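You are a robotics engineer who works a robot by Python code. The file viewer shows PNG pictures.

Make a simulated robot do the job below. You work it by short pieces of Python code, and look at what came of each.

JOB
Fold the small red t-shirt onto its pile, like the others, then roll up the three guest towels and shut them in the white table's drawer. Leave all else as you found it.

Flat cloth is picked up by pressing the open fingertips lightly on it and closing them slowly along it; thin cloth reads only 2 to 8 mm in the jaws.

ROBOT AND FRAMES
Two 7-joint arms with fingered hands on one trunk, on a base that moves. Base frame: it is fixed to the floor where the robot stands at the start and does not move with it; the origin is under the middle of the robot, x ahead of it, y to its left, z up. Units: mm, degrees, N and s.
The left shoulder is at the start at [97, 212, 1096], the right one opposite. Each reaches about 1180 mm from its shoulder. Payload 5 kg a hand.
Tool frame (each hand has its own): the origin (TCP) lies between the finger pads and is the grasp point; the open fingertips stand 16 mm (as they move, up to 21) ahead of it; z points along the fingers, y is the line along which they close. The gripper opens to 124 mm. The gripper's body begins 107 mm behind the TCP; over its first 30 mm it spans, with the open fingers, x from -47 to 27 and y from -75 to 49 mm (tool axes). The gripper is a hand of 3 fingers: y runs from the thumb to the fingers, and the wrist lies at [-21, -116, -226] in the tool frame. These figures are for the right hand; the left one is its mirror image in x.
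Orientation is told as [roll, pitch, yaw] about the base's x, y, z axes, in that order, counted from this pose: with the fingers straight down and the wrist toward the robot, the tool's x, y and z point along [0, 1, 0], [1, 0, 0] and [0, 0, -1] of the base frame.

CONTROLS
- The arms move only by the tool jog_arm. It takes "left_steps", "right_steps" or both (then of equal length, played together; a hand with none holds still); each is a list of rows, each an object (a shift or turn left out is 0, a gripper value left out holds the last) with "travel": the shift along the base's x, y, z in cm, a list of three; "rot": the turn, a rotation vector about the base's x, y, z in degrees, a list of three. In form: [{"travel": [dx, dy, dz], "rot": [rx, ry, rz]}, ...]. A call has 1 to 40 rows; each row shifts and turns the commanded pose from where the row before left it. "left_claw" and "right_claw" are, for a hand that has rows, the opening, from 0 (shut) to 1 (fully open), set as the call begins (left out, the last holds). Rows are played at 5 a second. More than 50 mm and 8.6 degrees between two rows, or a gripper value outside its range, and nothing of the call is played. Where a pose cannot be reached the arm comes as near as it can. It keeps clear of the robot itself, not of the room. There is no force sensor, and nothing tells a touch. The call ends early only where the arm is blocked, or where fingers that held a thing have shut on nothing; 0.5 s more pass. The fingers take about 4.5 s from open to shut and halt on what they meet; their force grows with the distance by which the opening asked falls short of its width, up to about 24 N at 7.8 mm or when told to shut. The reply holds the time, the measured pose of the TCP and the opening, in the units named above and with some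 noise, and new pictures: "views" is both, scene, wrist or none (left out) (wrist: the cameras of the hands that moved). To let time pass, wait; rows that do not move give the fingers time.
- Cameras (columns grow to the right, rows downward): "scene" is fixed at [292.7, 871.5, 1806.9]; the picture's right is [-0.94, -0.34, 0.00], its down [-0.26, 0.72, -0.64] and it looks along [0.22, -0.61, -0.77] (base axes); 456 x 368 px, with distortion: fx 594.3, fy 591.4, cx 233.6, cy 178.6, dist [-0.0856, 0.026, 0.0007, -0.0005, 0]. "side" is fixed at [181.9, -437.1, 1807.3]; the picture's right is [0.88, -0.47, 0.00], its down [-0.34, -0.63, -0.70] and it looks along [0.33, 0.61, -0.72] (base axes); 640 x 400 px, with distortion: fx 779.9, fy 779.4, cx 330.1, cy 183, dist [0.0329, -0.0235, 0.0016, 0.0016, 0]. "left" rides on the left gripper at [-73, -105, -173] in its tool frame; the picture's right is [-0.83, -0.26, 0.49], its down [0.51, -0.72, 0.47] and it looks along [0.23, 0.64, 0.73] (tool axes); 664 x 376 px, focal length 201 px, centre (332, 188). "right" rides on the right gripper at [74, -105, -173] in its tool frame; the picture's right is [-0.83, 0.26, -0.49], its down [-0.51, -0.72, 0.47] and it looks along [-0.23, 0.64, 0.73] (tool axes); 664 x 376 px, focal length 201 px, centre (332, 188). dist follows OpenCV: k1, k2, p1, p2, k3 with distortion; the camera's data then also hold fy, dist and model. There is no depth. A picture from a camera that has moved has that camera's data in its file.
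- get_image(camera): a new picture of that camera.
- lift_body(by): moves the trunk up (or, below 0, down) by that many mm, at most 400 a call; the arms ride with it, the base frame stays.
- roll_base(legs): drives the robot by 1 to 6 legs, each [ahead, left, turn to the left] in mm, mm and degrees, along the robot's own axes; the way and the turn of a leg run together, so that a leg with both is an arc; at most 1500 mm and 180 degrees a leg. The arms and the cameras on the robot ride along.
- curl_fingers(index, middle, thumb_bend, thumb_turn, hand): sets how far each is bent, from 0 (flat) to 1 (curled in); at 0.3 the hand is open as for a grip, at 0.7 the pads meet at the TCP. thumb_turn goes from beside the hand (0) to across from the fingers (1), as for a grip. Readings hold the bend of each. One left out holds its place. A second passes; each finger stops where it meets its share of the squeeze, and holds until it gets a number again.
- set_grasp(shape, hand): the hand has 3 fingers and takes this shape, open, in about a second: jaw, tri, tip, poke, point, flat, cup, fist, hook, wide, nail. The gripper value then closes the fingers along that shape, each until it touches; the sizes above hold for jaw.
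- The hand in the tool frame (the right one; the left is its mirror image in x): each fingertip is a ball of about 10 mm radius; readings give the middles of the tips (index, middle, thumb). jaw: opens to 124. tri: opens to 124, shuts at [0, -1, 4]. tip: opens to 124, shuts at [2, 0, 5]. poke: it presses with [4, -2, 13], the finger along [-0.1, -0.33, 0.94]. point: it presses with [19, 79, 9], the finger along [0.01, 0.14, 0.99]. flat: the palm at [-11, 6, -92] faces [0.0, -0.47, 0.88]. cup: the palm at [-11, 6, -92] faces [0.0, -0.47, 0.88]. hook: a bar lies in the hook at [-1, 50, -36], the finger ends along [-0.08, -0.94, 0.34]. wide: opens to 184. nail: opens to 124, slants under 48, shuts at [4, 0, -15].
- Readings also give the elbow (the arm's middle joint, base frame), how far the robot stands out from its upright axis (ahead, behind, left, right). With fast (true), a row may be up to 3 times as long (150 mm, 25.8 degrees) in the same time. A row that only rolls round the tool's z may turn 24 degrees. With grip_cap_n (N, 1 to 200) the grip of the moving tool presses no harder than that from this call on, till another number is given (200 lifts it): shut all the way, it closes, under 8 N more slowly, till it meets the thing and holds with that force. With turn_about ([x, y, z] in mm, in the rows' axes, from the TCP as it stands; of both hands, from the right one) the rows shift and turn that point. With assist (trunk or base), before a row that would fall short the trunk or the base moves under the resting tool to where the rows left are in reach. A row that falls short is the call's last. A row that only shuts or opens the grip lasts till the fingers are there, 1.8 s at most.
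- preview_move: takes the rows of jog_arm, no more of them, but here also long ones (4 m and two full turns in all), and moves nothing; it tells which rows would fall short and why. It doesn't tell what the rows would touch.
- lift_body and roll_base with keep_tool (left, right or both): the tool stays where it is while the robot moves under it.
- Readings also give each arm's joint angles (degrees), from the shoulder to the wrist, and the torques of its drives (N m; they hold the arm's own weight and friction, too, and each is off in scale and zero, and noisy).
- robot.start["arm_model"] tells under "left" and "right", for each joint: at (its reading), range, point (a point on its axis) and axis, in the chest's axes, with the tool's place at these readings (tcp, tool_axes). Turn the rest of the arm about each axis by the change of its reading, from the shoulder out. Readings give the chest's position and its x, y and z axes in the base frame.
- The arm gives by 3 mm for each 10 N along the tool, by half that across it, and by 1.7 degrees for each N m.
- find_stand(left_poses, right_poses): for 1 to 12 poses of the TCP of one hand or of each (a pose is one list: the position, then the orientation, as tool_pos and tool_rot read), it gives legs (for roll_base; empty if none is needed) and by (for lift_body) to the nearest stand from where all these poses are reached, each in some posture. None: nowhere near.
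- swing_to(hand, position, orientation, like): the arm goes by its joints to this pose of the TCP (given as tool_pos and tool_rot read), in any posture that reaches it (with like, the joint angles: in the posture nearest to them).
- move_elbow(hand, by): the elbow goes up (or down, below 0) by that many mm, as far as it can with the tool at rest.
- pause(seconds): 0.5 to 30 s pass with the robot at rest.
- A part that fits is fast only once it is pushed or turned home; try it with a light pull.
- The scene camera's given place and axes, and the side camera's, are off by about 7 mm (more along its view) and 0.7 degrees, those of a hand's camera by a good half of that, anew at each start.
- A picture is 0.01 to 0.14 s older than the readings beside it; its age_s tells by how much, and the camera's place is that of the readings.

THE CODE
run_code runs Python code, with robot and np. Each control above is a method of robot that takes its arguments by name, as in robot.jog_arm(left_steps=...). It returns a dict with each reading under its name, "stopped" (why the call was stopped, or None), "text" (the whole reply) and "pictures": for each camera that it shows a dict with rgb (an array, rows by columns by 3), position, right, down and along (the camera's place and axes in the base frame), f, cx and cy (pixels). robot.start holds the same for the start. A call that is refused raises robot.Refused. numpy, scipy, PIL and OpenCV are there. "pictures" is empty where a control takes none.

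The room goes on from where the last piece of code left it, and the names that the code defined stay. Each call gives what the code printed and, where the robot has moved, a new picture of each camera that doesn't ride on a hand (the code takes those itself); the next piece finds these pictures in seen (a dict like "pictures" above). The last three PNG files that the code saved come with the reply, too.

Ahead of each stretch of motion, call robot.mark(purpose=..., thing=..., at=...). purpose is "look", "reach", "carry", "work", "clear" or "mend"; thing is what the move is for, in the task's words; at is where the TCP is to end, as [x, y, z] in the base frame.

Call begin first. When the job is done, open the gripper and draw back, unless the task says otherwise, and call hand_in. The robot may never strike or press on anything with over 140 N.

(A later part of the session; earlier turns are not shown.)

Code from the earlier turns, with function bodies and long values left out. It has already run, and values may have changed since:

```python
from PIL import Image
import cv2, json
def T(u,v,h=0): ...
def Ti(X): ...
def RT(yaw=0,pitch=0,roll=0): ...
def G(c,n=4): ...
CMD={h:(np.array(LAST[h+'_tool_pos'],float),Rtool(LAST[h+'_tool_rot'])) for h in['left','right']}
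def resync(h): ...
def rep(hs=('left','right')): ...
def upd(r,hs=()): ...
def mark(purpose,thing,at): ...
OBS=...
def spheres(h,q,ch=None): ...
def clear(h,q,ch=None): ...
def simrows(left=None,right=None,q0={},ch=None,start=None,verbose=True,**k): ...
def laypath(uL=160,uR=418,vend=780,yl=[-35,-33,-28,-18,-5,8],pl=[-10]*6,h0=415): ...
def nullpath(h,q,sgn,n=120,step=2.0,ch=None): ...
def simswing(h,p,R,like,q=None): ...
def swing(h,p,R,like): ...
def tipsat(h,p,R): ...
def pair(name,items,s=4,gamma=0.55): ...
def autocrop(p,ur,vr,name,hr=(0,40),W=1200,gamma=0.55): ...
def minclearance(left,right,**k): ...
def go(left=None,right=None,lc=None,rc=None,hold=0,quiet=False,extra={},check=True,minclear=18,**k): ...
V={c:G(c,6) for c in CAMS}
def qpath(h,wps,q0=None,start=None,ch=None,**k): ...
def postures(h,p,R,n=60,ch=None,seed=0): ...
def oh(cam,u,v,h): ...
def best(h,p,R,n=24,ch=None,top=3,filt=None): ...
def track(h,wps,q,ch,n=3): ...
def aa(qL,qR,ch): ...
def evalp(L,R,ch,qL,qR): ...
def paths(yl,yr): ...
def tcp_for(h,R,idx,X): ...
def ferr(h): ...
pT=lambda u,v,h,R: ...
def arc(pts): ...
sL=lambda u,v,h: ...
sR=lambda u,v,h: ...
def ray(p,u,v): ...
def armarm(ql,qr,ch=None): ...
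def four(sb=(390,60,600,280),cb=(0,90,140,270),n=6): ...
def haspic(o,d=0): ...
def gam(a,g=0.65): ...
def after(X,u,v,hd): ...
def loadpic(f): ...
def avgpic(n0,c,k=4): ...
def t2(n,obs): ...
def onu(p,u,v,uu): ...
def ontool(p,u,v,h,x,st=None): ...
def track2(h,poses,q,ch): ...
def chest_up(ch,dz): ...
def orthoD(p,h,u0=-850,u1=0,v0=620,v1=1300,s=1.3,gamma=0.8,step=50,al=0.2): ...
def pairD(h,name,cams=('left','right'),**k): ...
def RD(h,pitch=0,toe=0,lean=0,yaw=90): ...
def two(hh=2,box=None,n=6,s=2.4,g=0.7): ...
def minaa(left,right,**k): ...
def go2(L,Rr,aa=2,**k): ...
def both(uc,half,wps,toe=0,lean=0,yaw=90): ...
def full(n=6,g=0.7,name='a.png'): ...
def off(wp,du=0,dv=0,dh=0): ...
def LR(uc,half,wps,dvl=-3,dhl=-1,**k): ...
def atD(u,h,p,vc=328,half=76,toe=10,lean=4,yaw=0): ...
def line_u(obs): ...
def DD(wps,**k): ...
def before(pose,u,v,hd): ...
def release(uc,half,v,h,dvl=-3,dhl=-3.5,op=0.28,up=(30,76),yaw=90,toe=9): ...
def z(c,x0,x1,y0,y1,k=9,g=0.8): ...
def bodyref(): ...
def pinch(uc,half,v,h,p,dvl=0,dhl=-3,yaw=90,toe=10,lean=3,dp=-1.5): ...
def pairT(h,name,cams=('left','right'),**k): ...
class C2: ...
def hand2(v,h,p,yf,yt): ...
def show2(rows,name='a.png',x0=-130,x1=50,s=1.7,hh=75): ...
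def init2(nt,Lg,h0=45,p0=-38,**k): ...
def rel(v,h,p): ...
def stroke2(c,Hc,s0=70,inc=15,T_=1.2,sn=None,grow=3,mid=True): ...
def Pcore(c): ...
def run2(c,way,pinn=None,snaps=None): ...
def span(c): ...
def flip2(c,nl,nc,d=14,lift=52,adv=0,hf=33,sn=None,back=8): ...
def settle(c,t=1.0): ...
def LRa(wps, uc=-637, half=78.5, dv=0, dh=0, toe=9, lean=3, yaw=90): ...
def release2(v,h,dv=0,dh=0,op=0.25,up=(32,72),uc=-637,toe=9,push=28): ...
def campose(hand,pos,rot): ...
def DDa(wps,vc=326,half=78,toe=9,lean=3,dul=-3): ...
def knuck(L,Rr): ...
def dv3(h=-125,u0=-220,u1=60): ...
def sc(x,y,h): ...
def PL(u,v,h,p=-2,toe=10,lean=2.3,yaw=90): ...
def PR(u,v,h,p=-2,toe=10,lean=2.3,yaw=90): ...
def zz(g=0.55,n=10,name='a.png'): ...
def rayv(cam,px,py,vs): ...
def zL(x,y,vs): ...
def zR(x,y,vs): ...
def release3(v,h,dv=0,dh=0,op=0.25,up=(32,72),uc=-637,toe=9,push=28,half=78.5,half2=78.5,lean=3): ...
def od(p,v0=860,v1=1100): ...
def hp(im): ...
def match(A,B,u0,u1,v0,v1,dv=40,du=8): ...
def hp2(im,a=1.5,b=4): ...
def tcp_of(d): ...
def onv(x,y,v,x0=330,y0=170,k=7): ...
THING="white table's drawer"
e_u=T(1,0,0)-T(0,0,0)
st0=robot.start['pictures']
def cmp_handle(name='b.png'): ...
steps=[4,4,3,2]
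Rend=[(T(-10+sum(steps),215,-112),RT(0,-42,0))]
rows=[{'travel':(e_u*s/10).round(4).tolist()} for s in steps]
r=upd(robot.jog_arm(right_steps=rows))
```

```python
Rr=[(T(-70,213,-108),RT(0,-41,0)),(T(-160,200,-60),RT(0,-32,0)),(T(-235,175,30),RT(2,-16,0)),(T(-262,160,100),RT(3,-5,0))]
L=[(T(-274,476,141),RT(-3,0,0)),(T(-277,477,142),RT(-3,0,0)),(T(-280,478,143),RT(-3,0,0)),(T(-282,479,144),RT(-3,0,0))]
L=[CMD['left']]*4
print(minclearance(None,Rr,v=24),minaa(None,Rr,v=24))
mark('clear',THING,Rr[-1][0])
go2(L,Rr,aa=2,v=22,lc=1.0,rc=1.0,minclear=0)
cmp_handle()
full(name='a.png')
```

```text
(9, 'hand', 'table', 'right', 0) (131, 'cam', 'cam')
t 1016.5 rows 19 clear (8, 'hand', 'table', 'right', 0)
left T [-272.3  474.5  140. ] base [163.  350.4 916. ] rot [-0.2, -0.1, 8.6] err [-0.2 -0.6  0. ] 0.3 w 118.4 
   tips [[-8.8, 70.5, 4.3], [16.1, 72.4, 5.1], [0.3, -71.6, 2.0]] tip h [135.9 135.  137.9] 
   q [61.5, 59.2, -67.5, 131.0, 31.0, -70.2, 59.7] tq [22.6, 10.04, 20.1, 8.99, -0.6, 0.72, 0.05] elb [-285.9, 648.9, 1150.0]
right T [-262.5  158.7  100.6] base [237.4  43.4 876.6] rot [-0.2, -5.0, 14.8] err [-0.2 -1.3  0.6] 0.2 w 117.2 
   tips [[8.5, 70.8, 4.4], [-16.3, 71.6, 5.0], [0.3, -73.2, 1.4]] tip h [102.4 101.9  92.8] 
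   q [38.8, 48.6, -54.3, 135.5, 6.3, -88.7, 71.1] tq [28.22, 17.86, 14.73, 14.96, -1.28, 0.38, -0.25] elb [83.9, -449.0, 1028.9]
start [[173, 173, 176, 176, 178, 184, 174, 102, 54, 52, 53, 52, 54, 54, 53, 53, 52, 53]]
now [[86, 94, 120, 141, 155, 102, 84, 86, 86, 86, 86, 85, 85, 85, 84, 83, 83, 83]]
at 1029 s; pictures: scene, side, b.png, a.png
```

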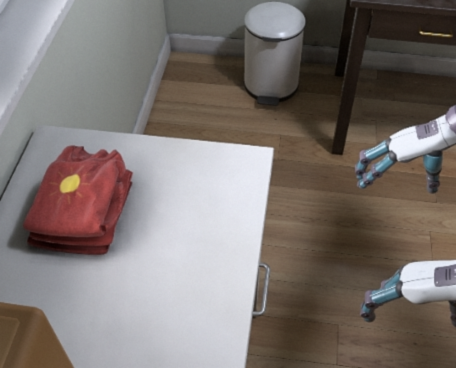

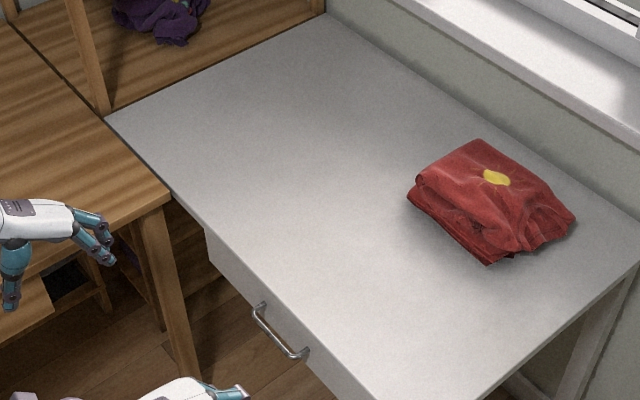

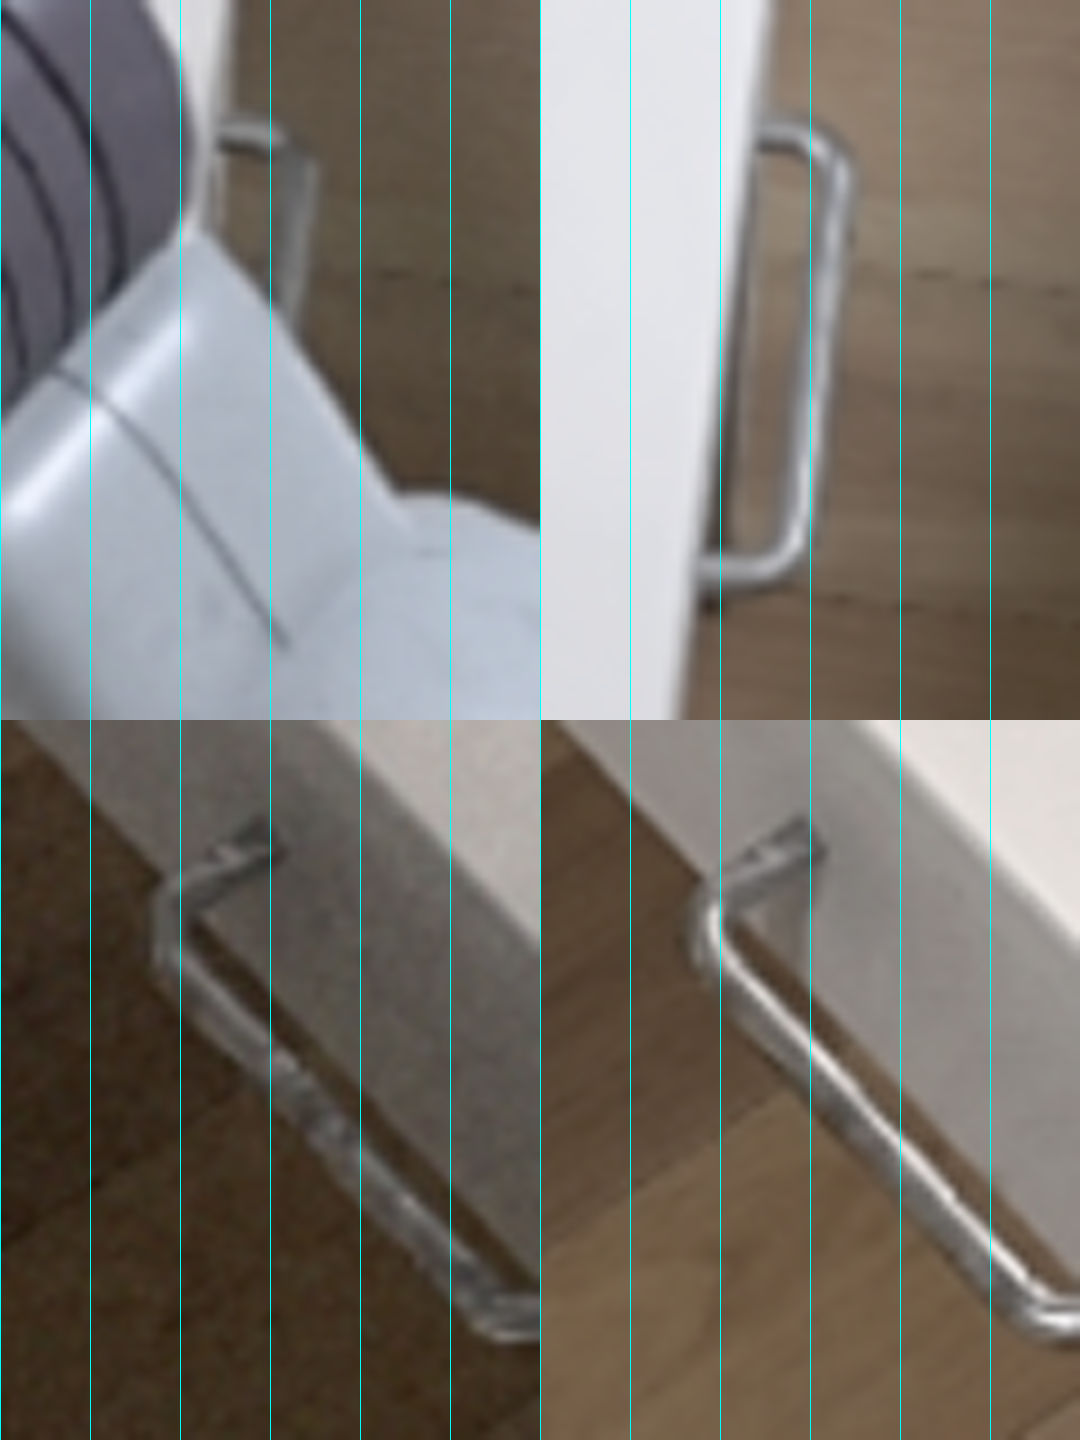

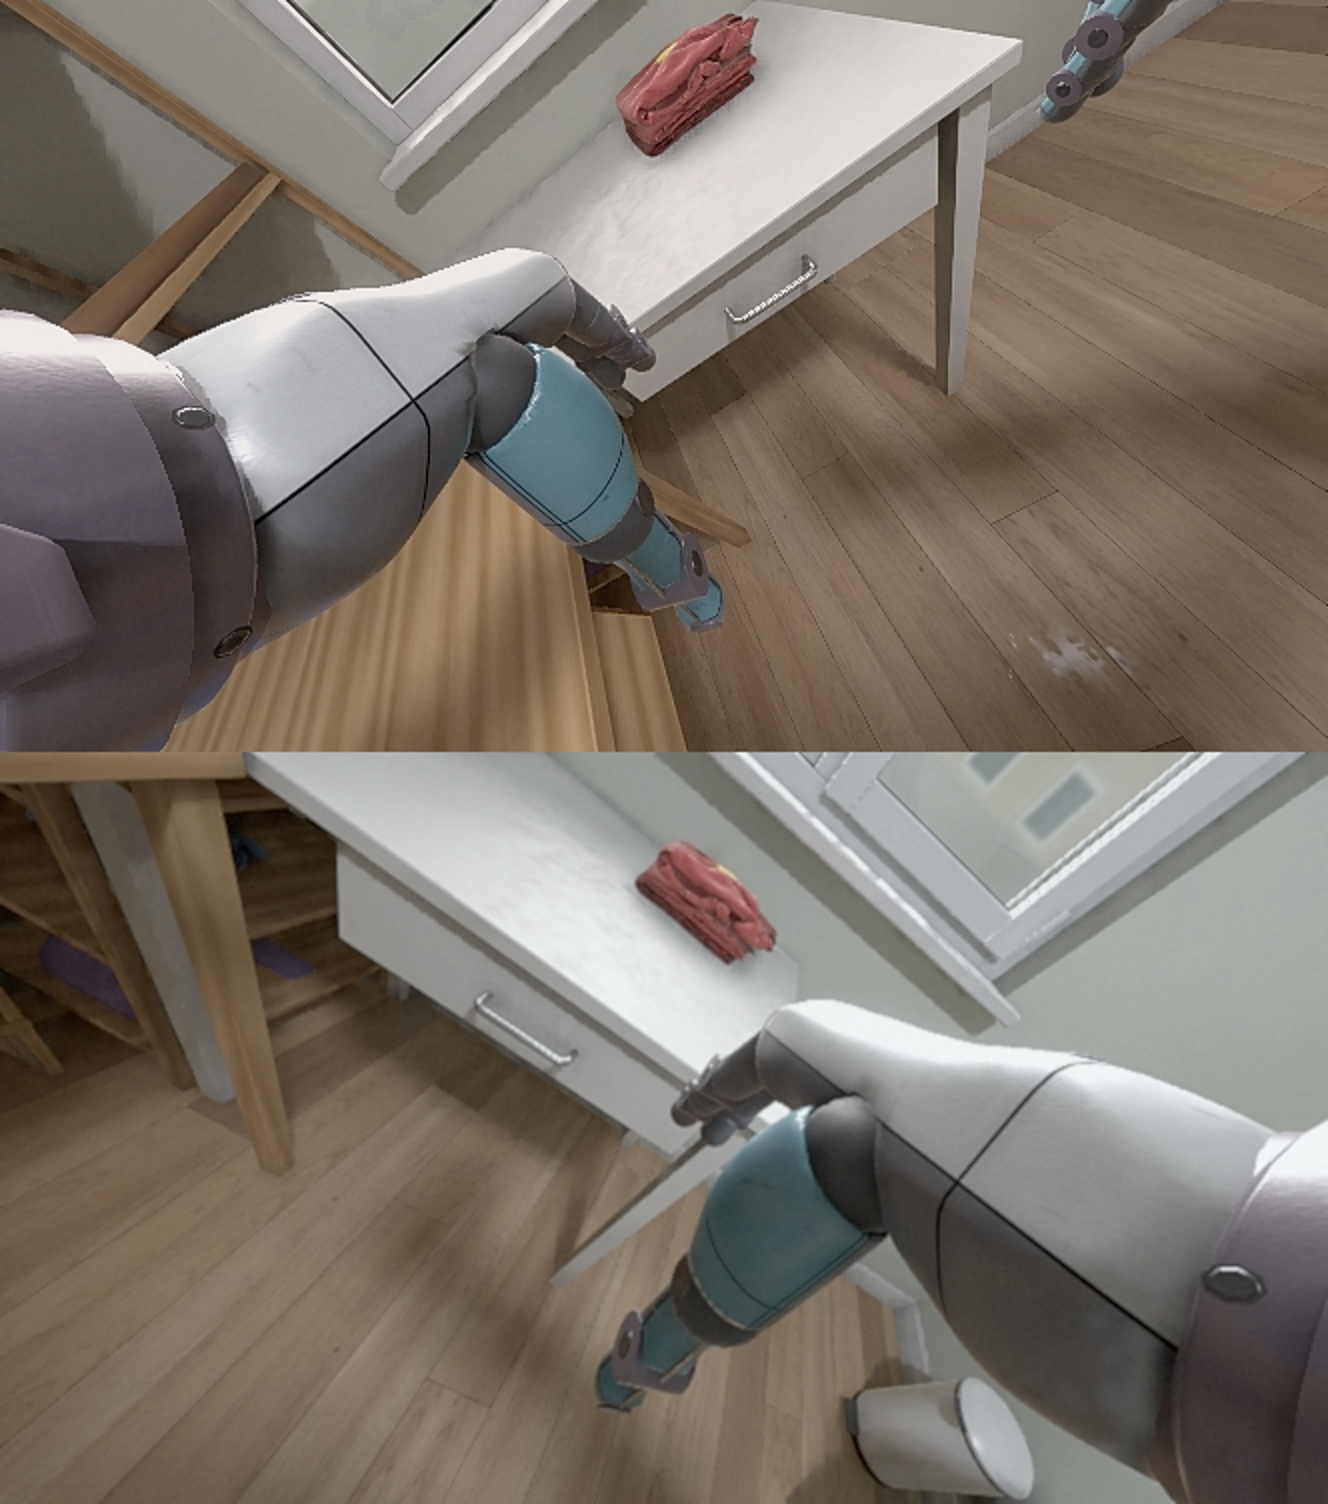

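```python
for c in ['scene','side']: V[c]=G(c,10)
Image.fromarray(np.vstack([cv2.resize(gam(im,0.8),None,fx=1.8,fy=1.8,interpolation=cv2.INTER_CUBIC) for im in (st0['side']['rgb'],V['side']['rgb'])])).save('a.png')
Image.fromarray(np.vstack([cv2.resize(gam(im,0.8),None,fx=2,fy=2,interpolation=cv2.INTER_CUBIC) for im in (st0['scene']['rgb'],V['scene']['rgb'])])).save('b.png')
Image.fromarray(np.vstack([cv2.resize(gam(im[115:285,390:600],0.7),None,fx=4.5,fy=4.5,interpolation=cv2.INTER_CUBIC) for im in (st0['side']['rgb'],V['side']['rgb'])])).save('c.png')
```

```text
at 1038 s; pictures: a.png, b.png, c.png
```

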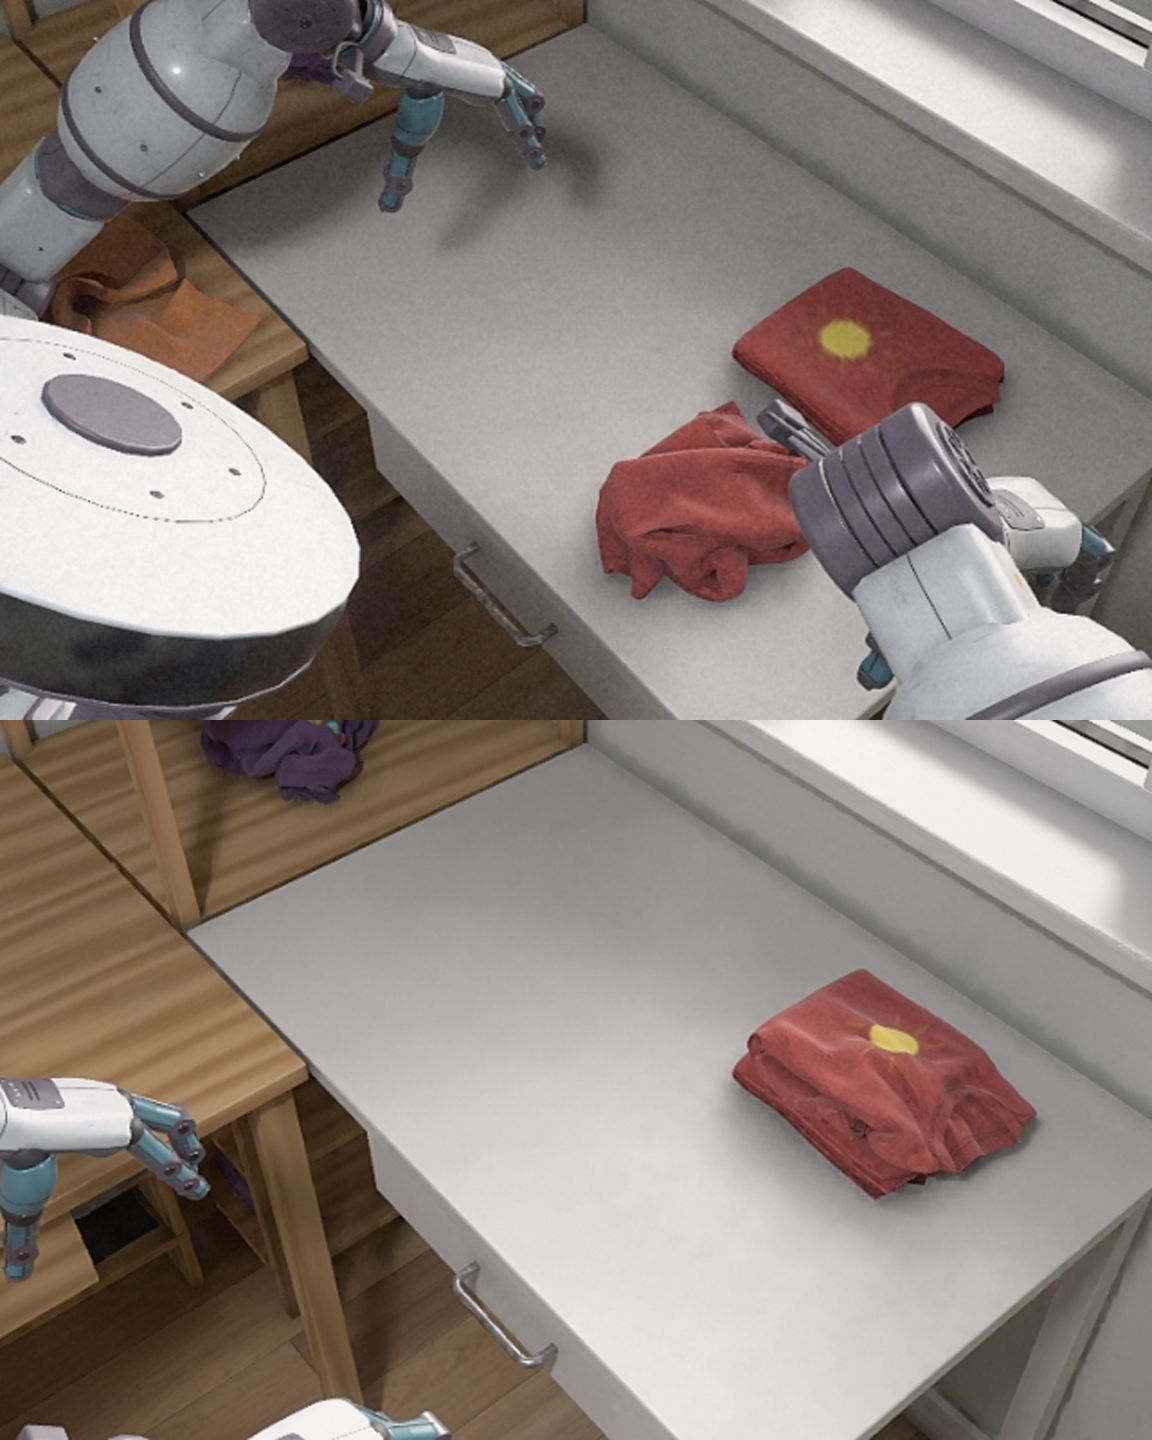

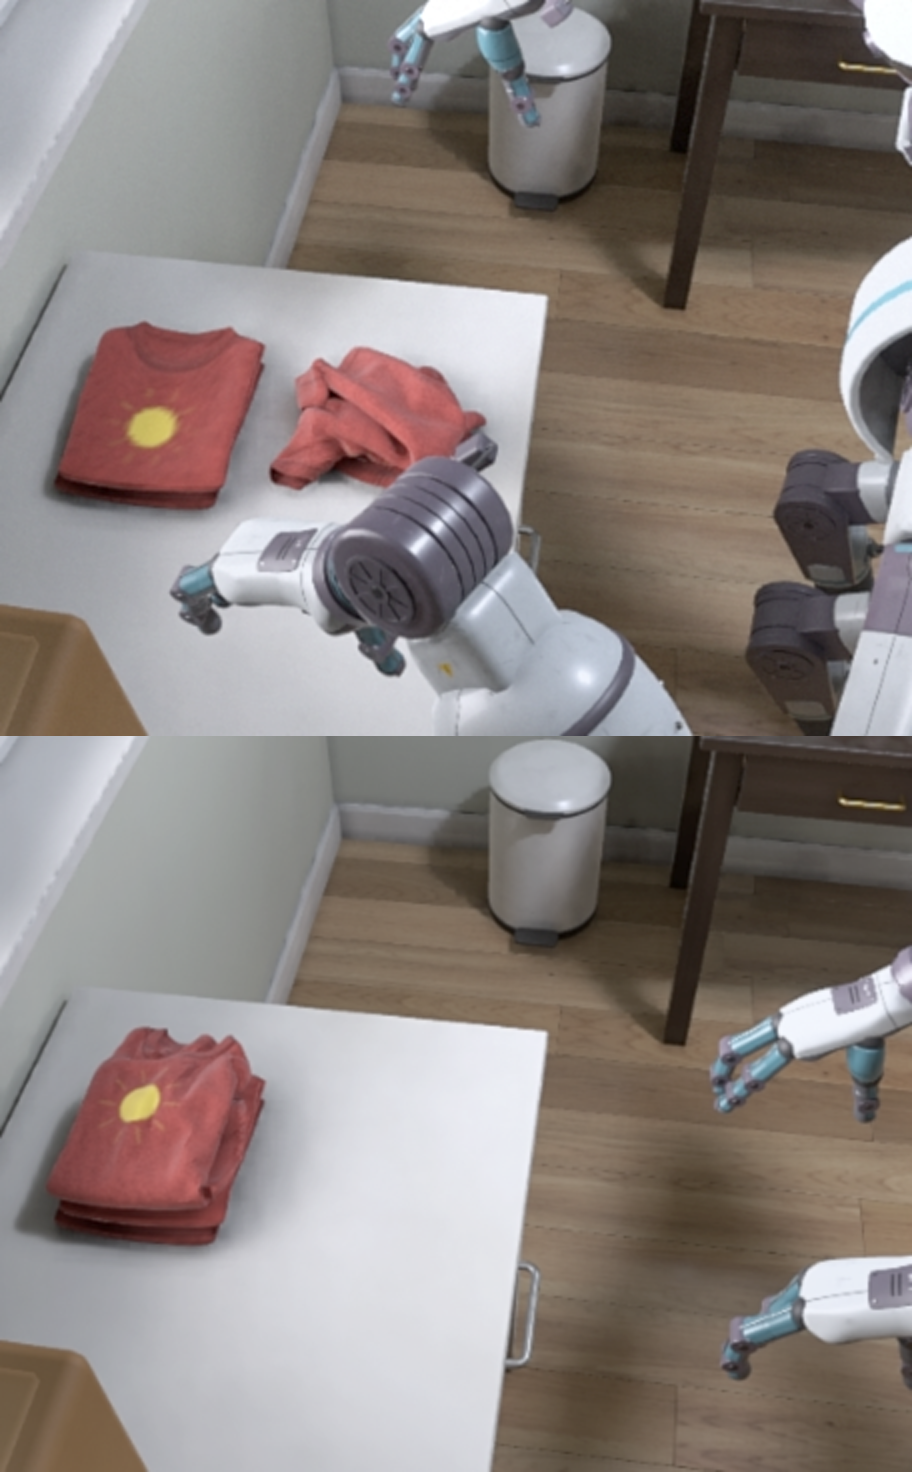

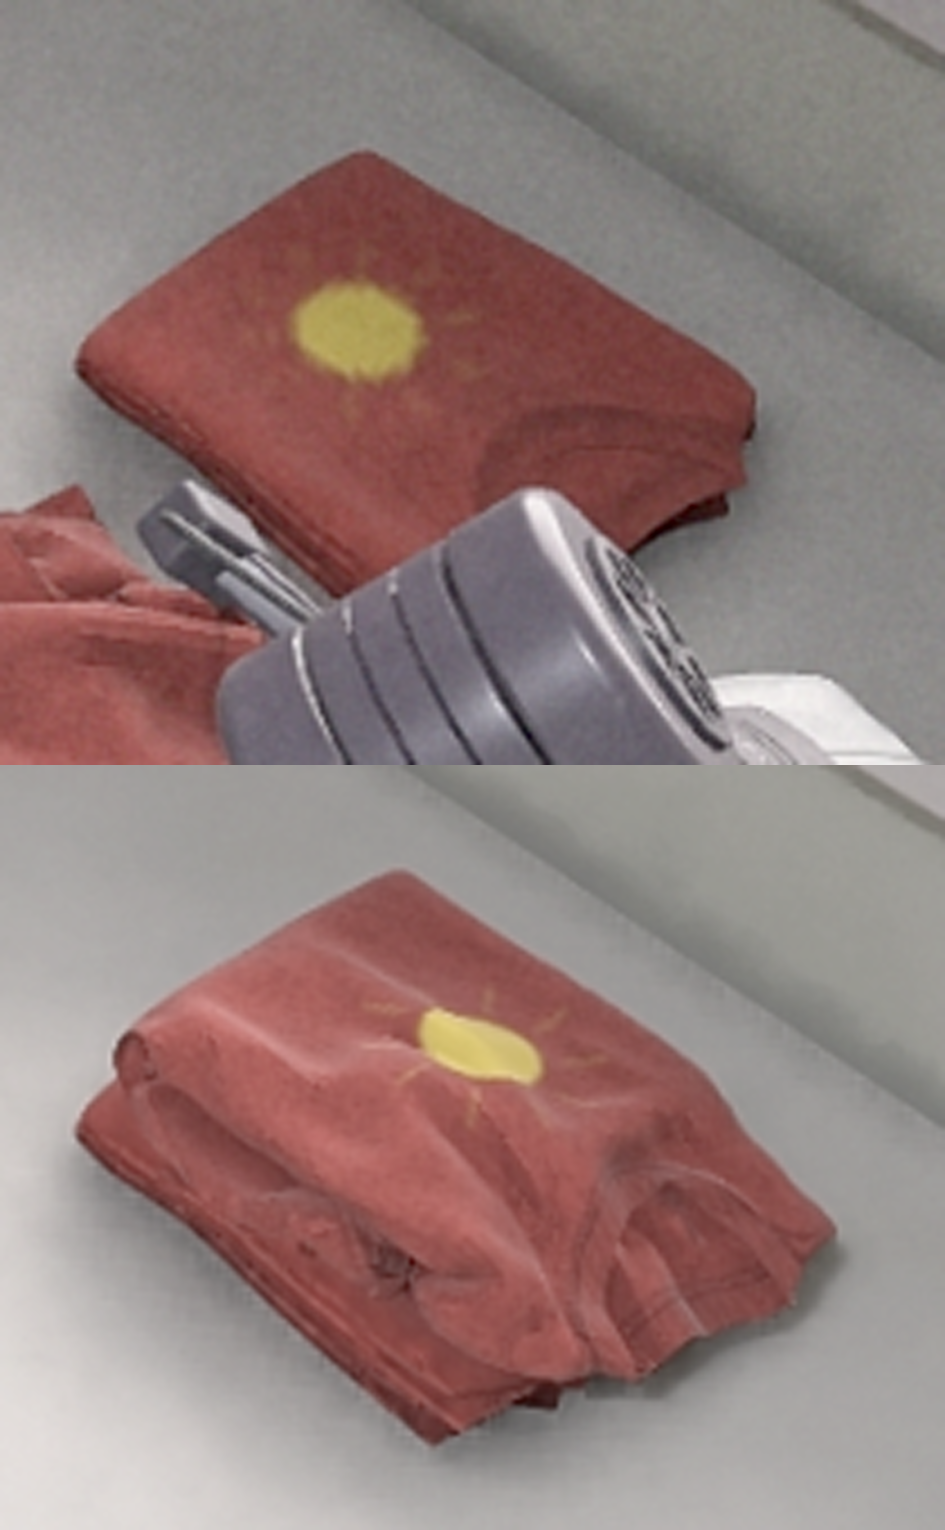

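Request:
hand_in()

```text
Handed in.
```

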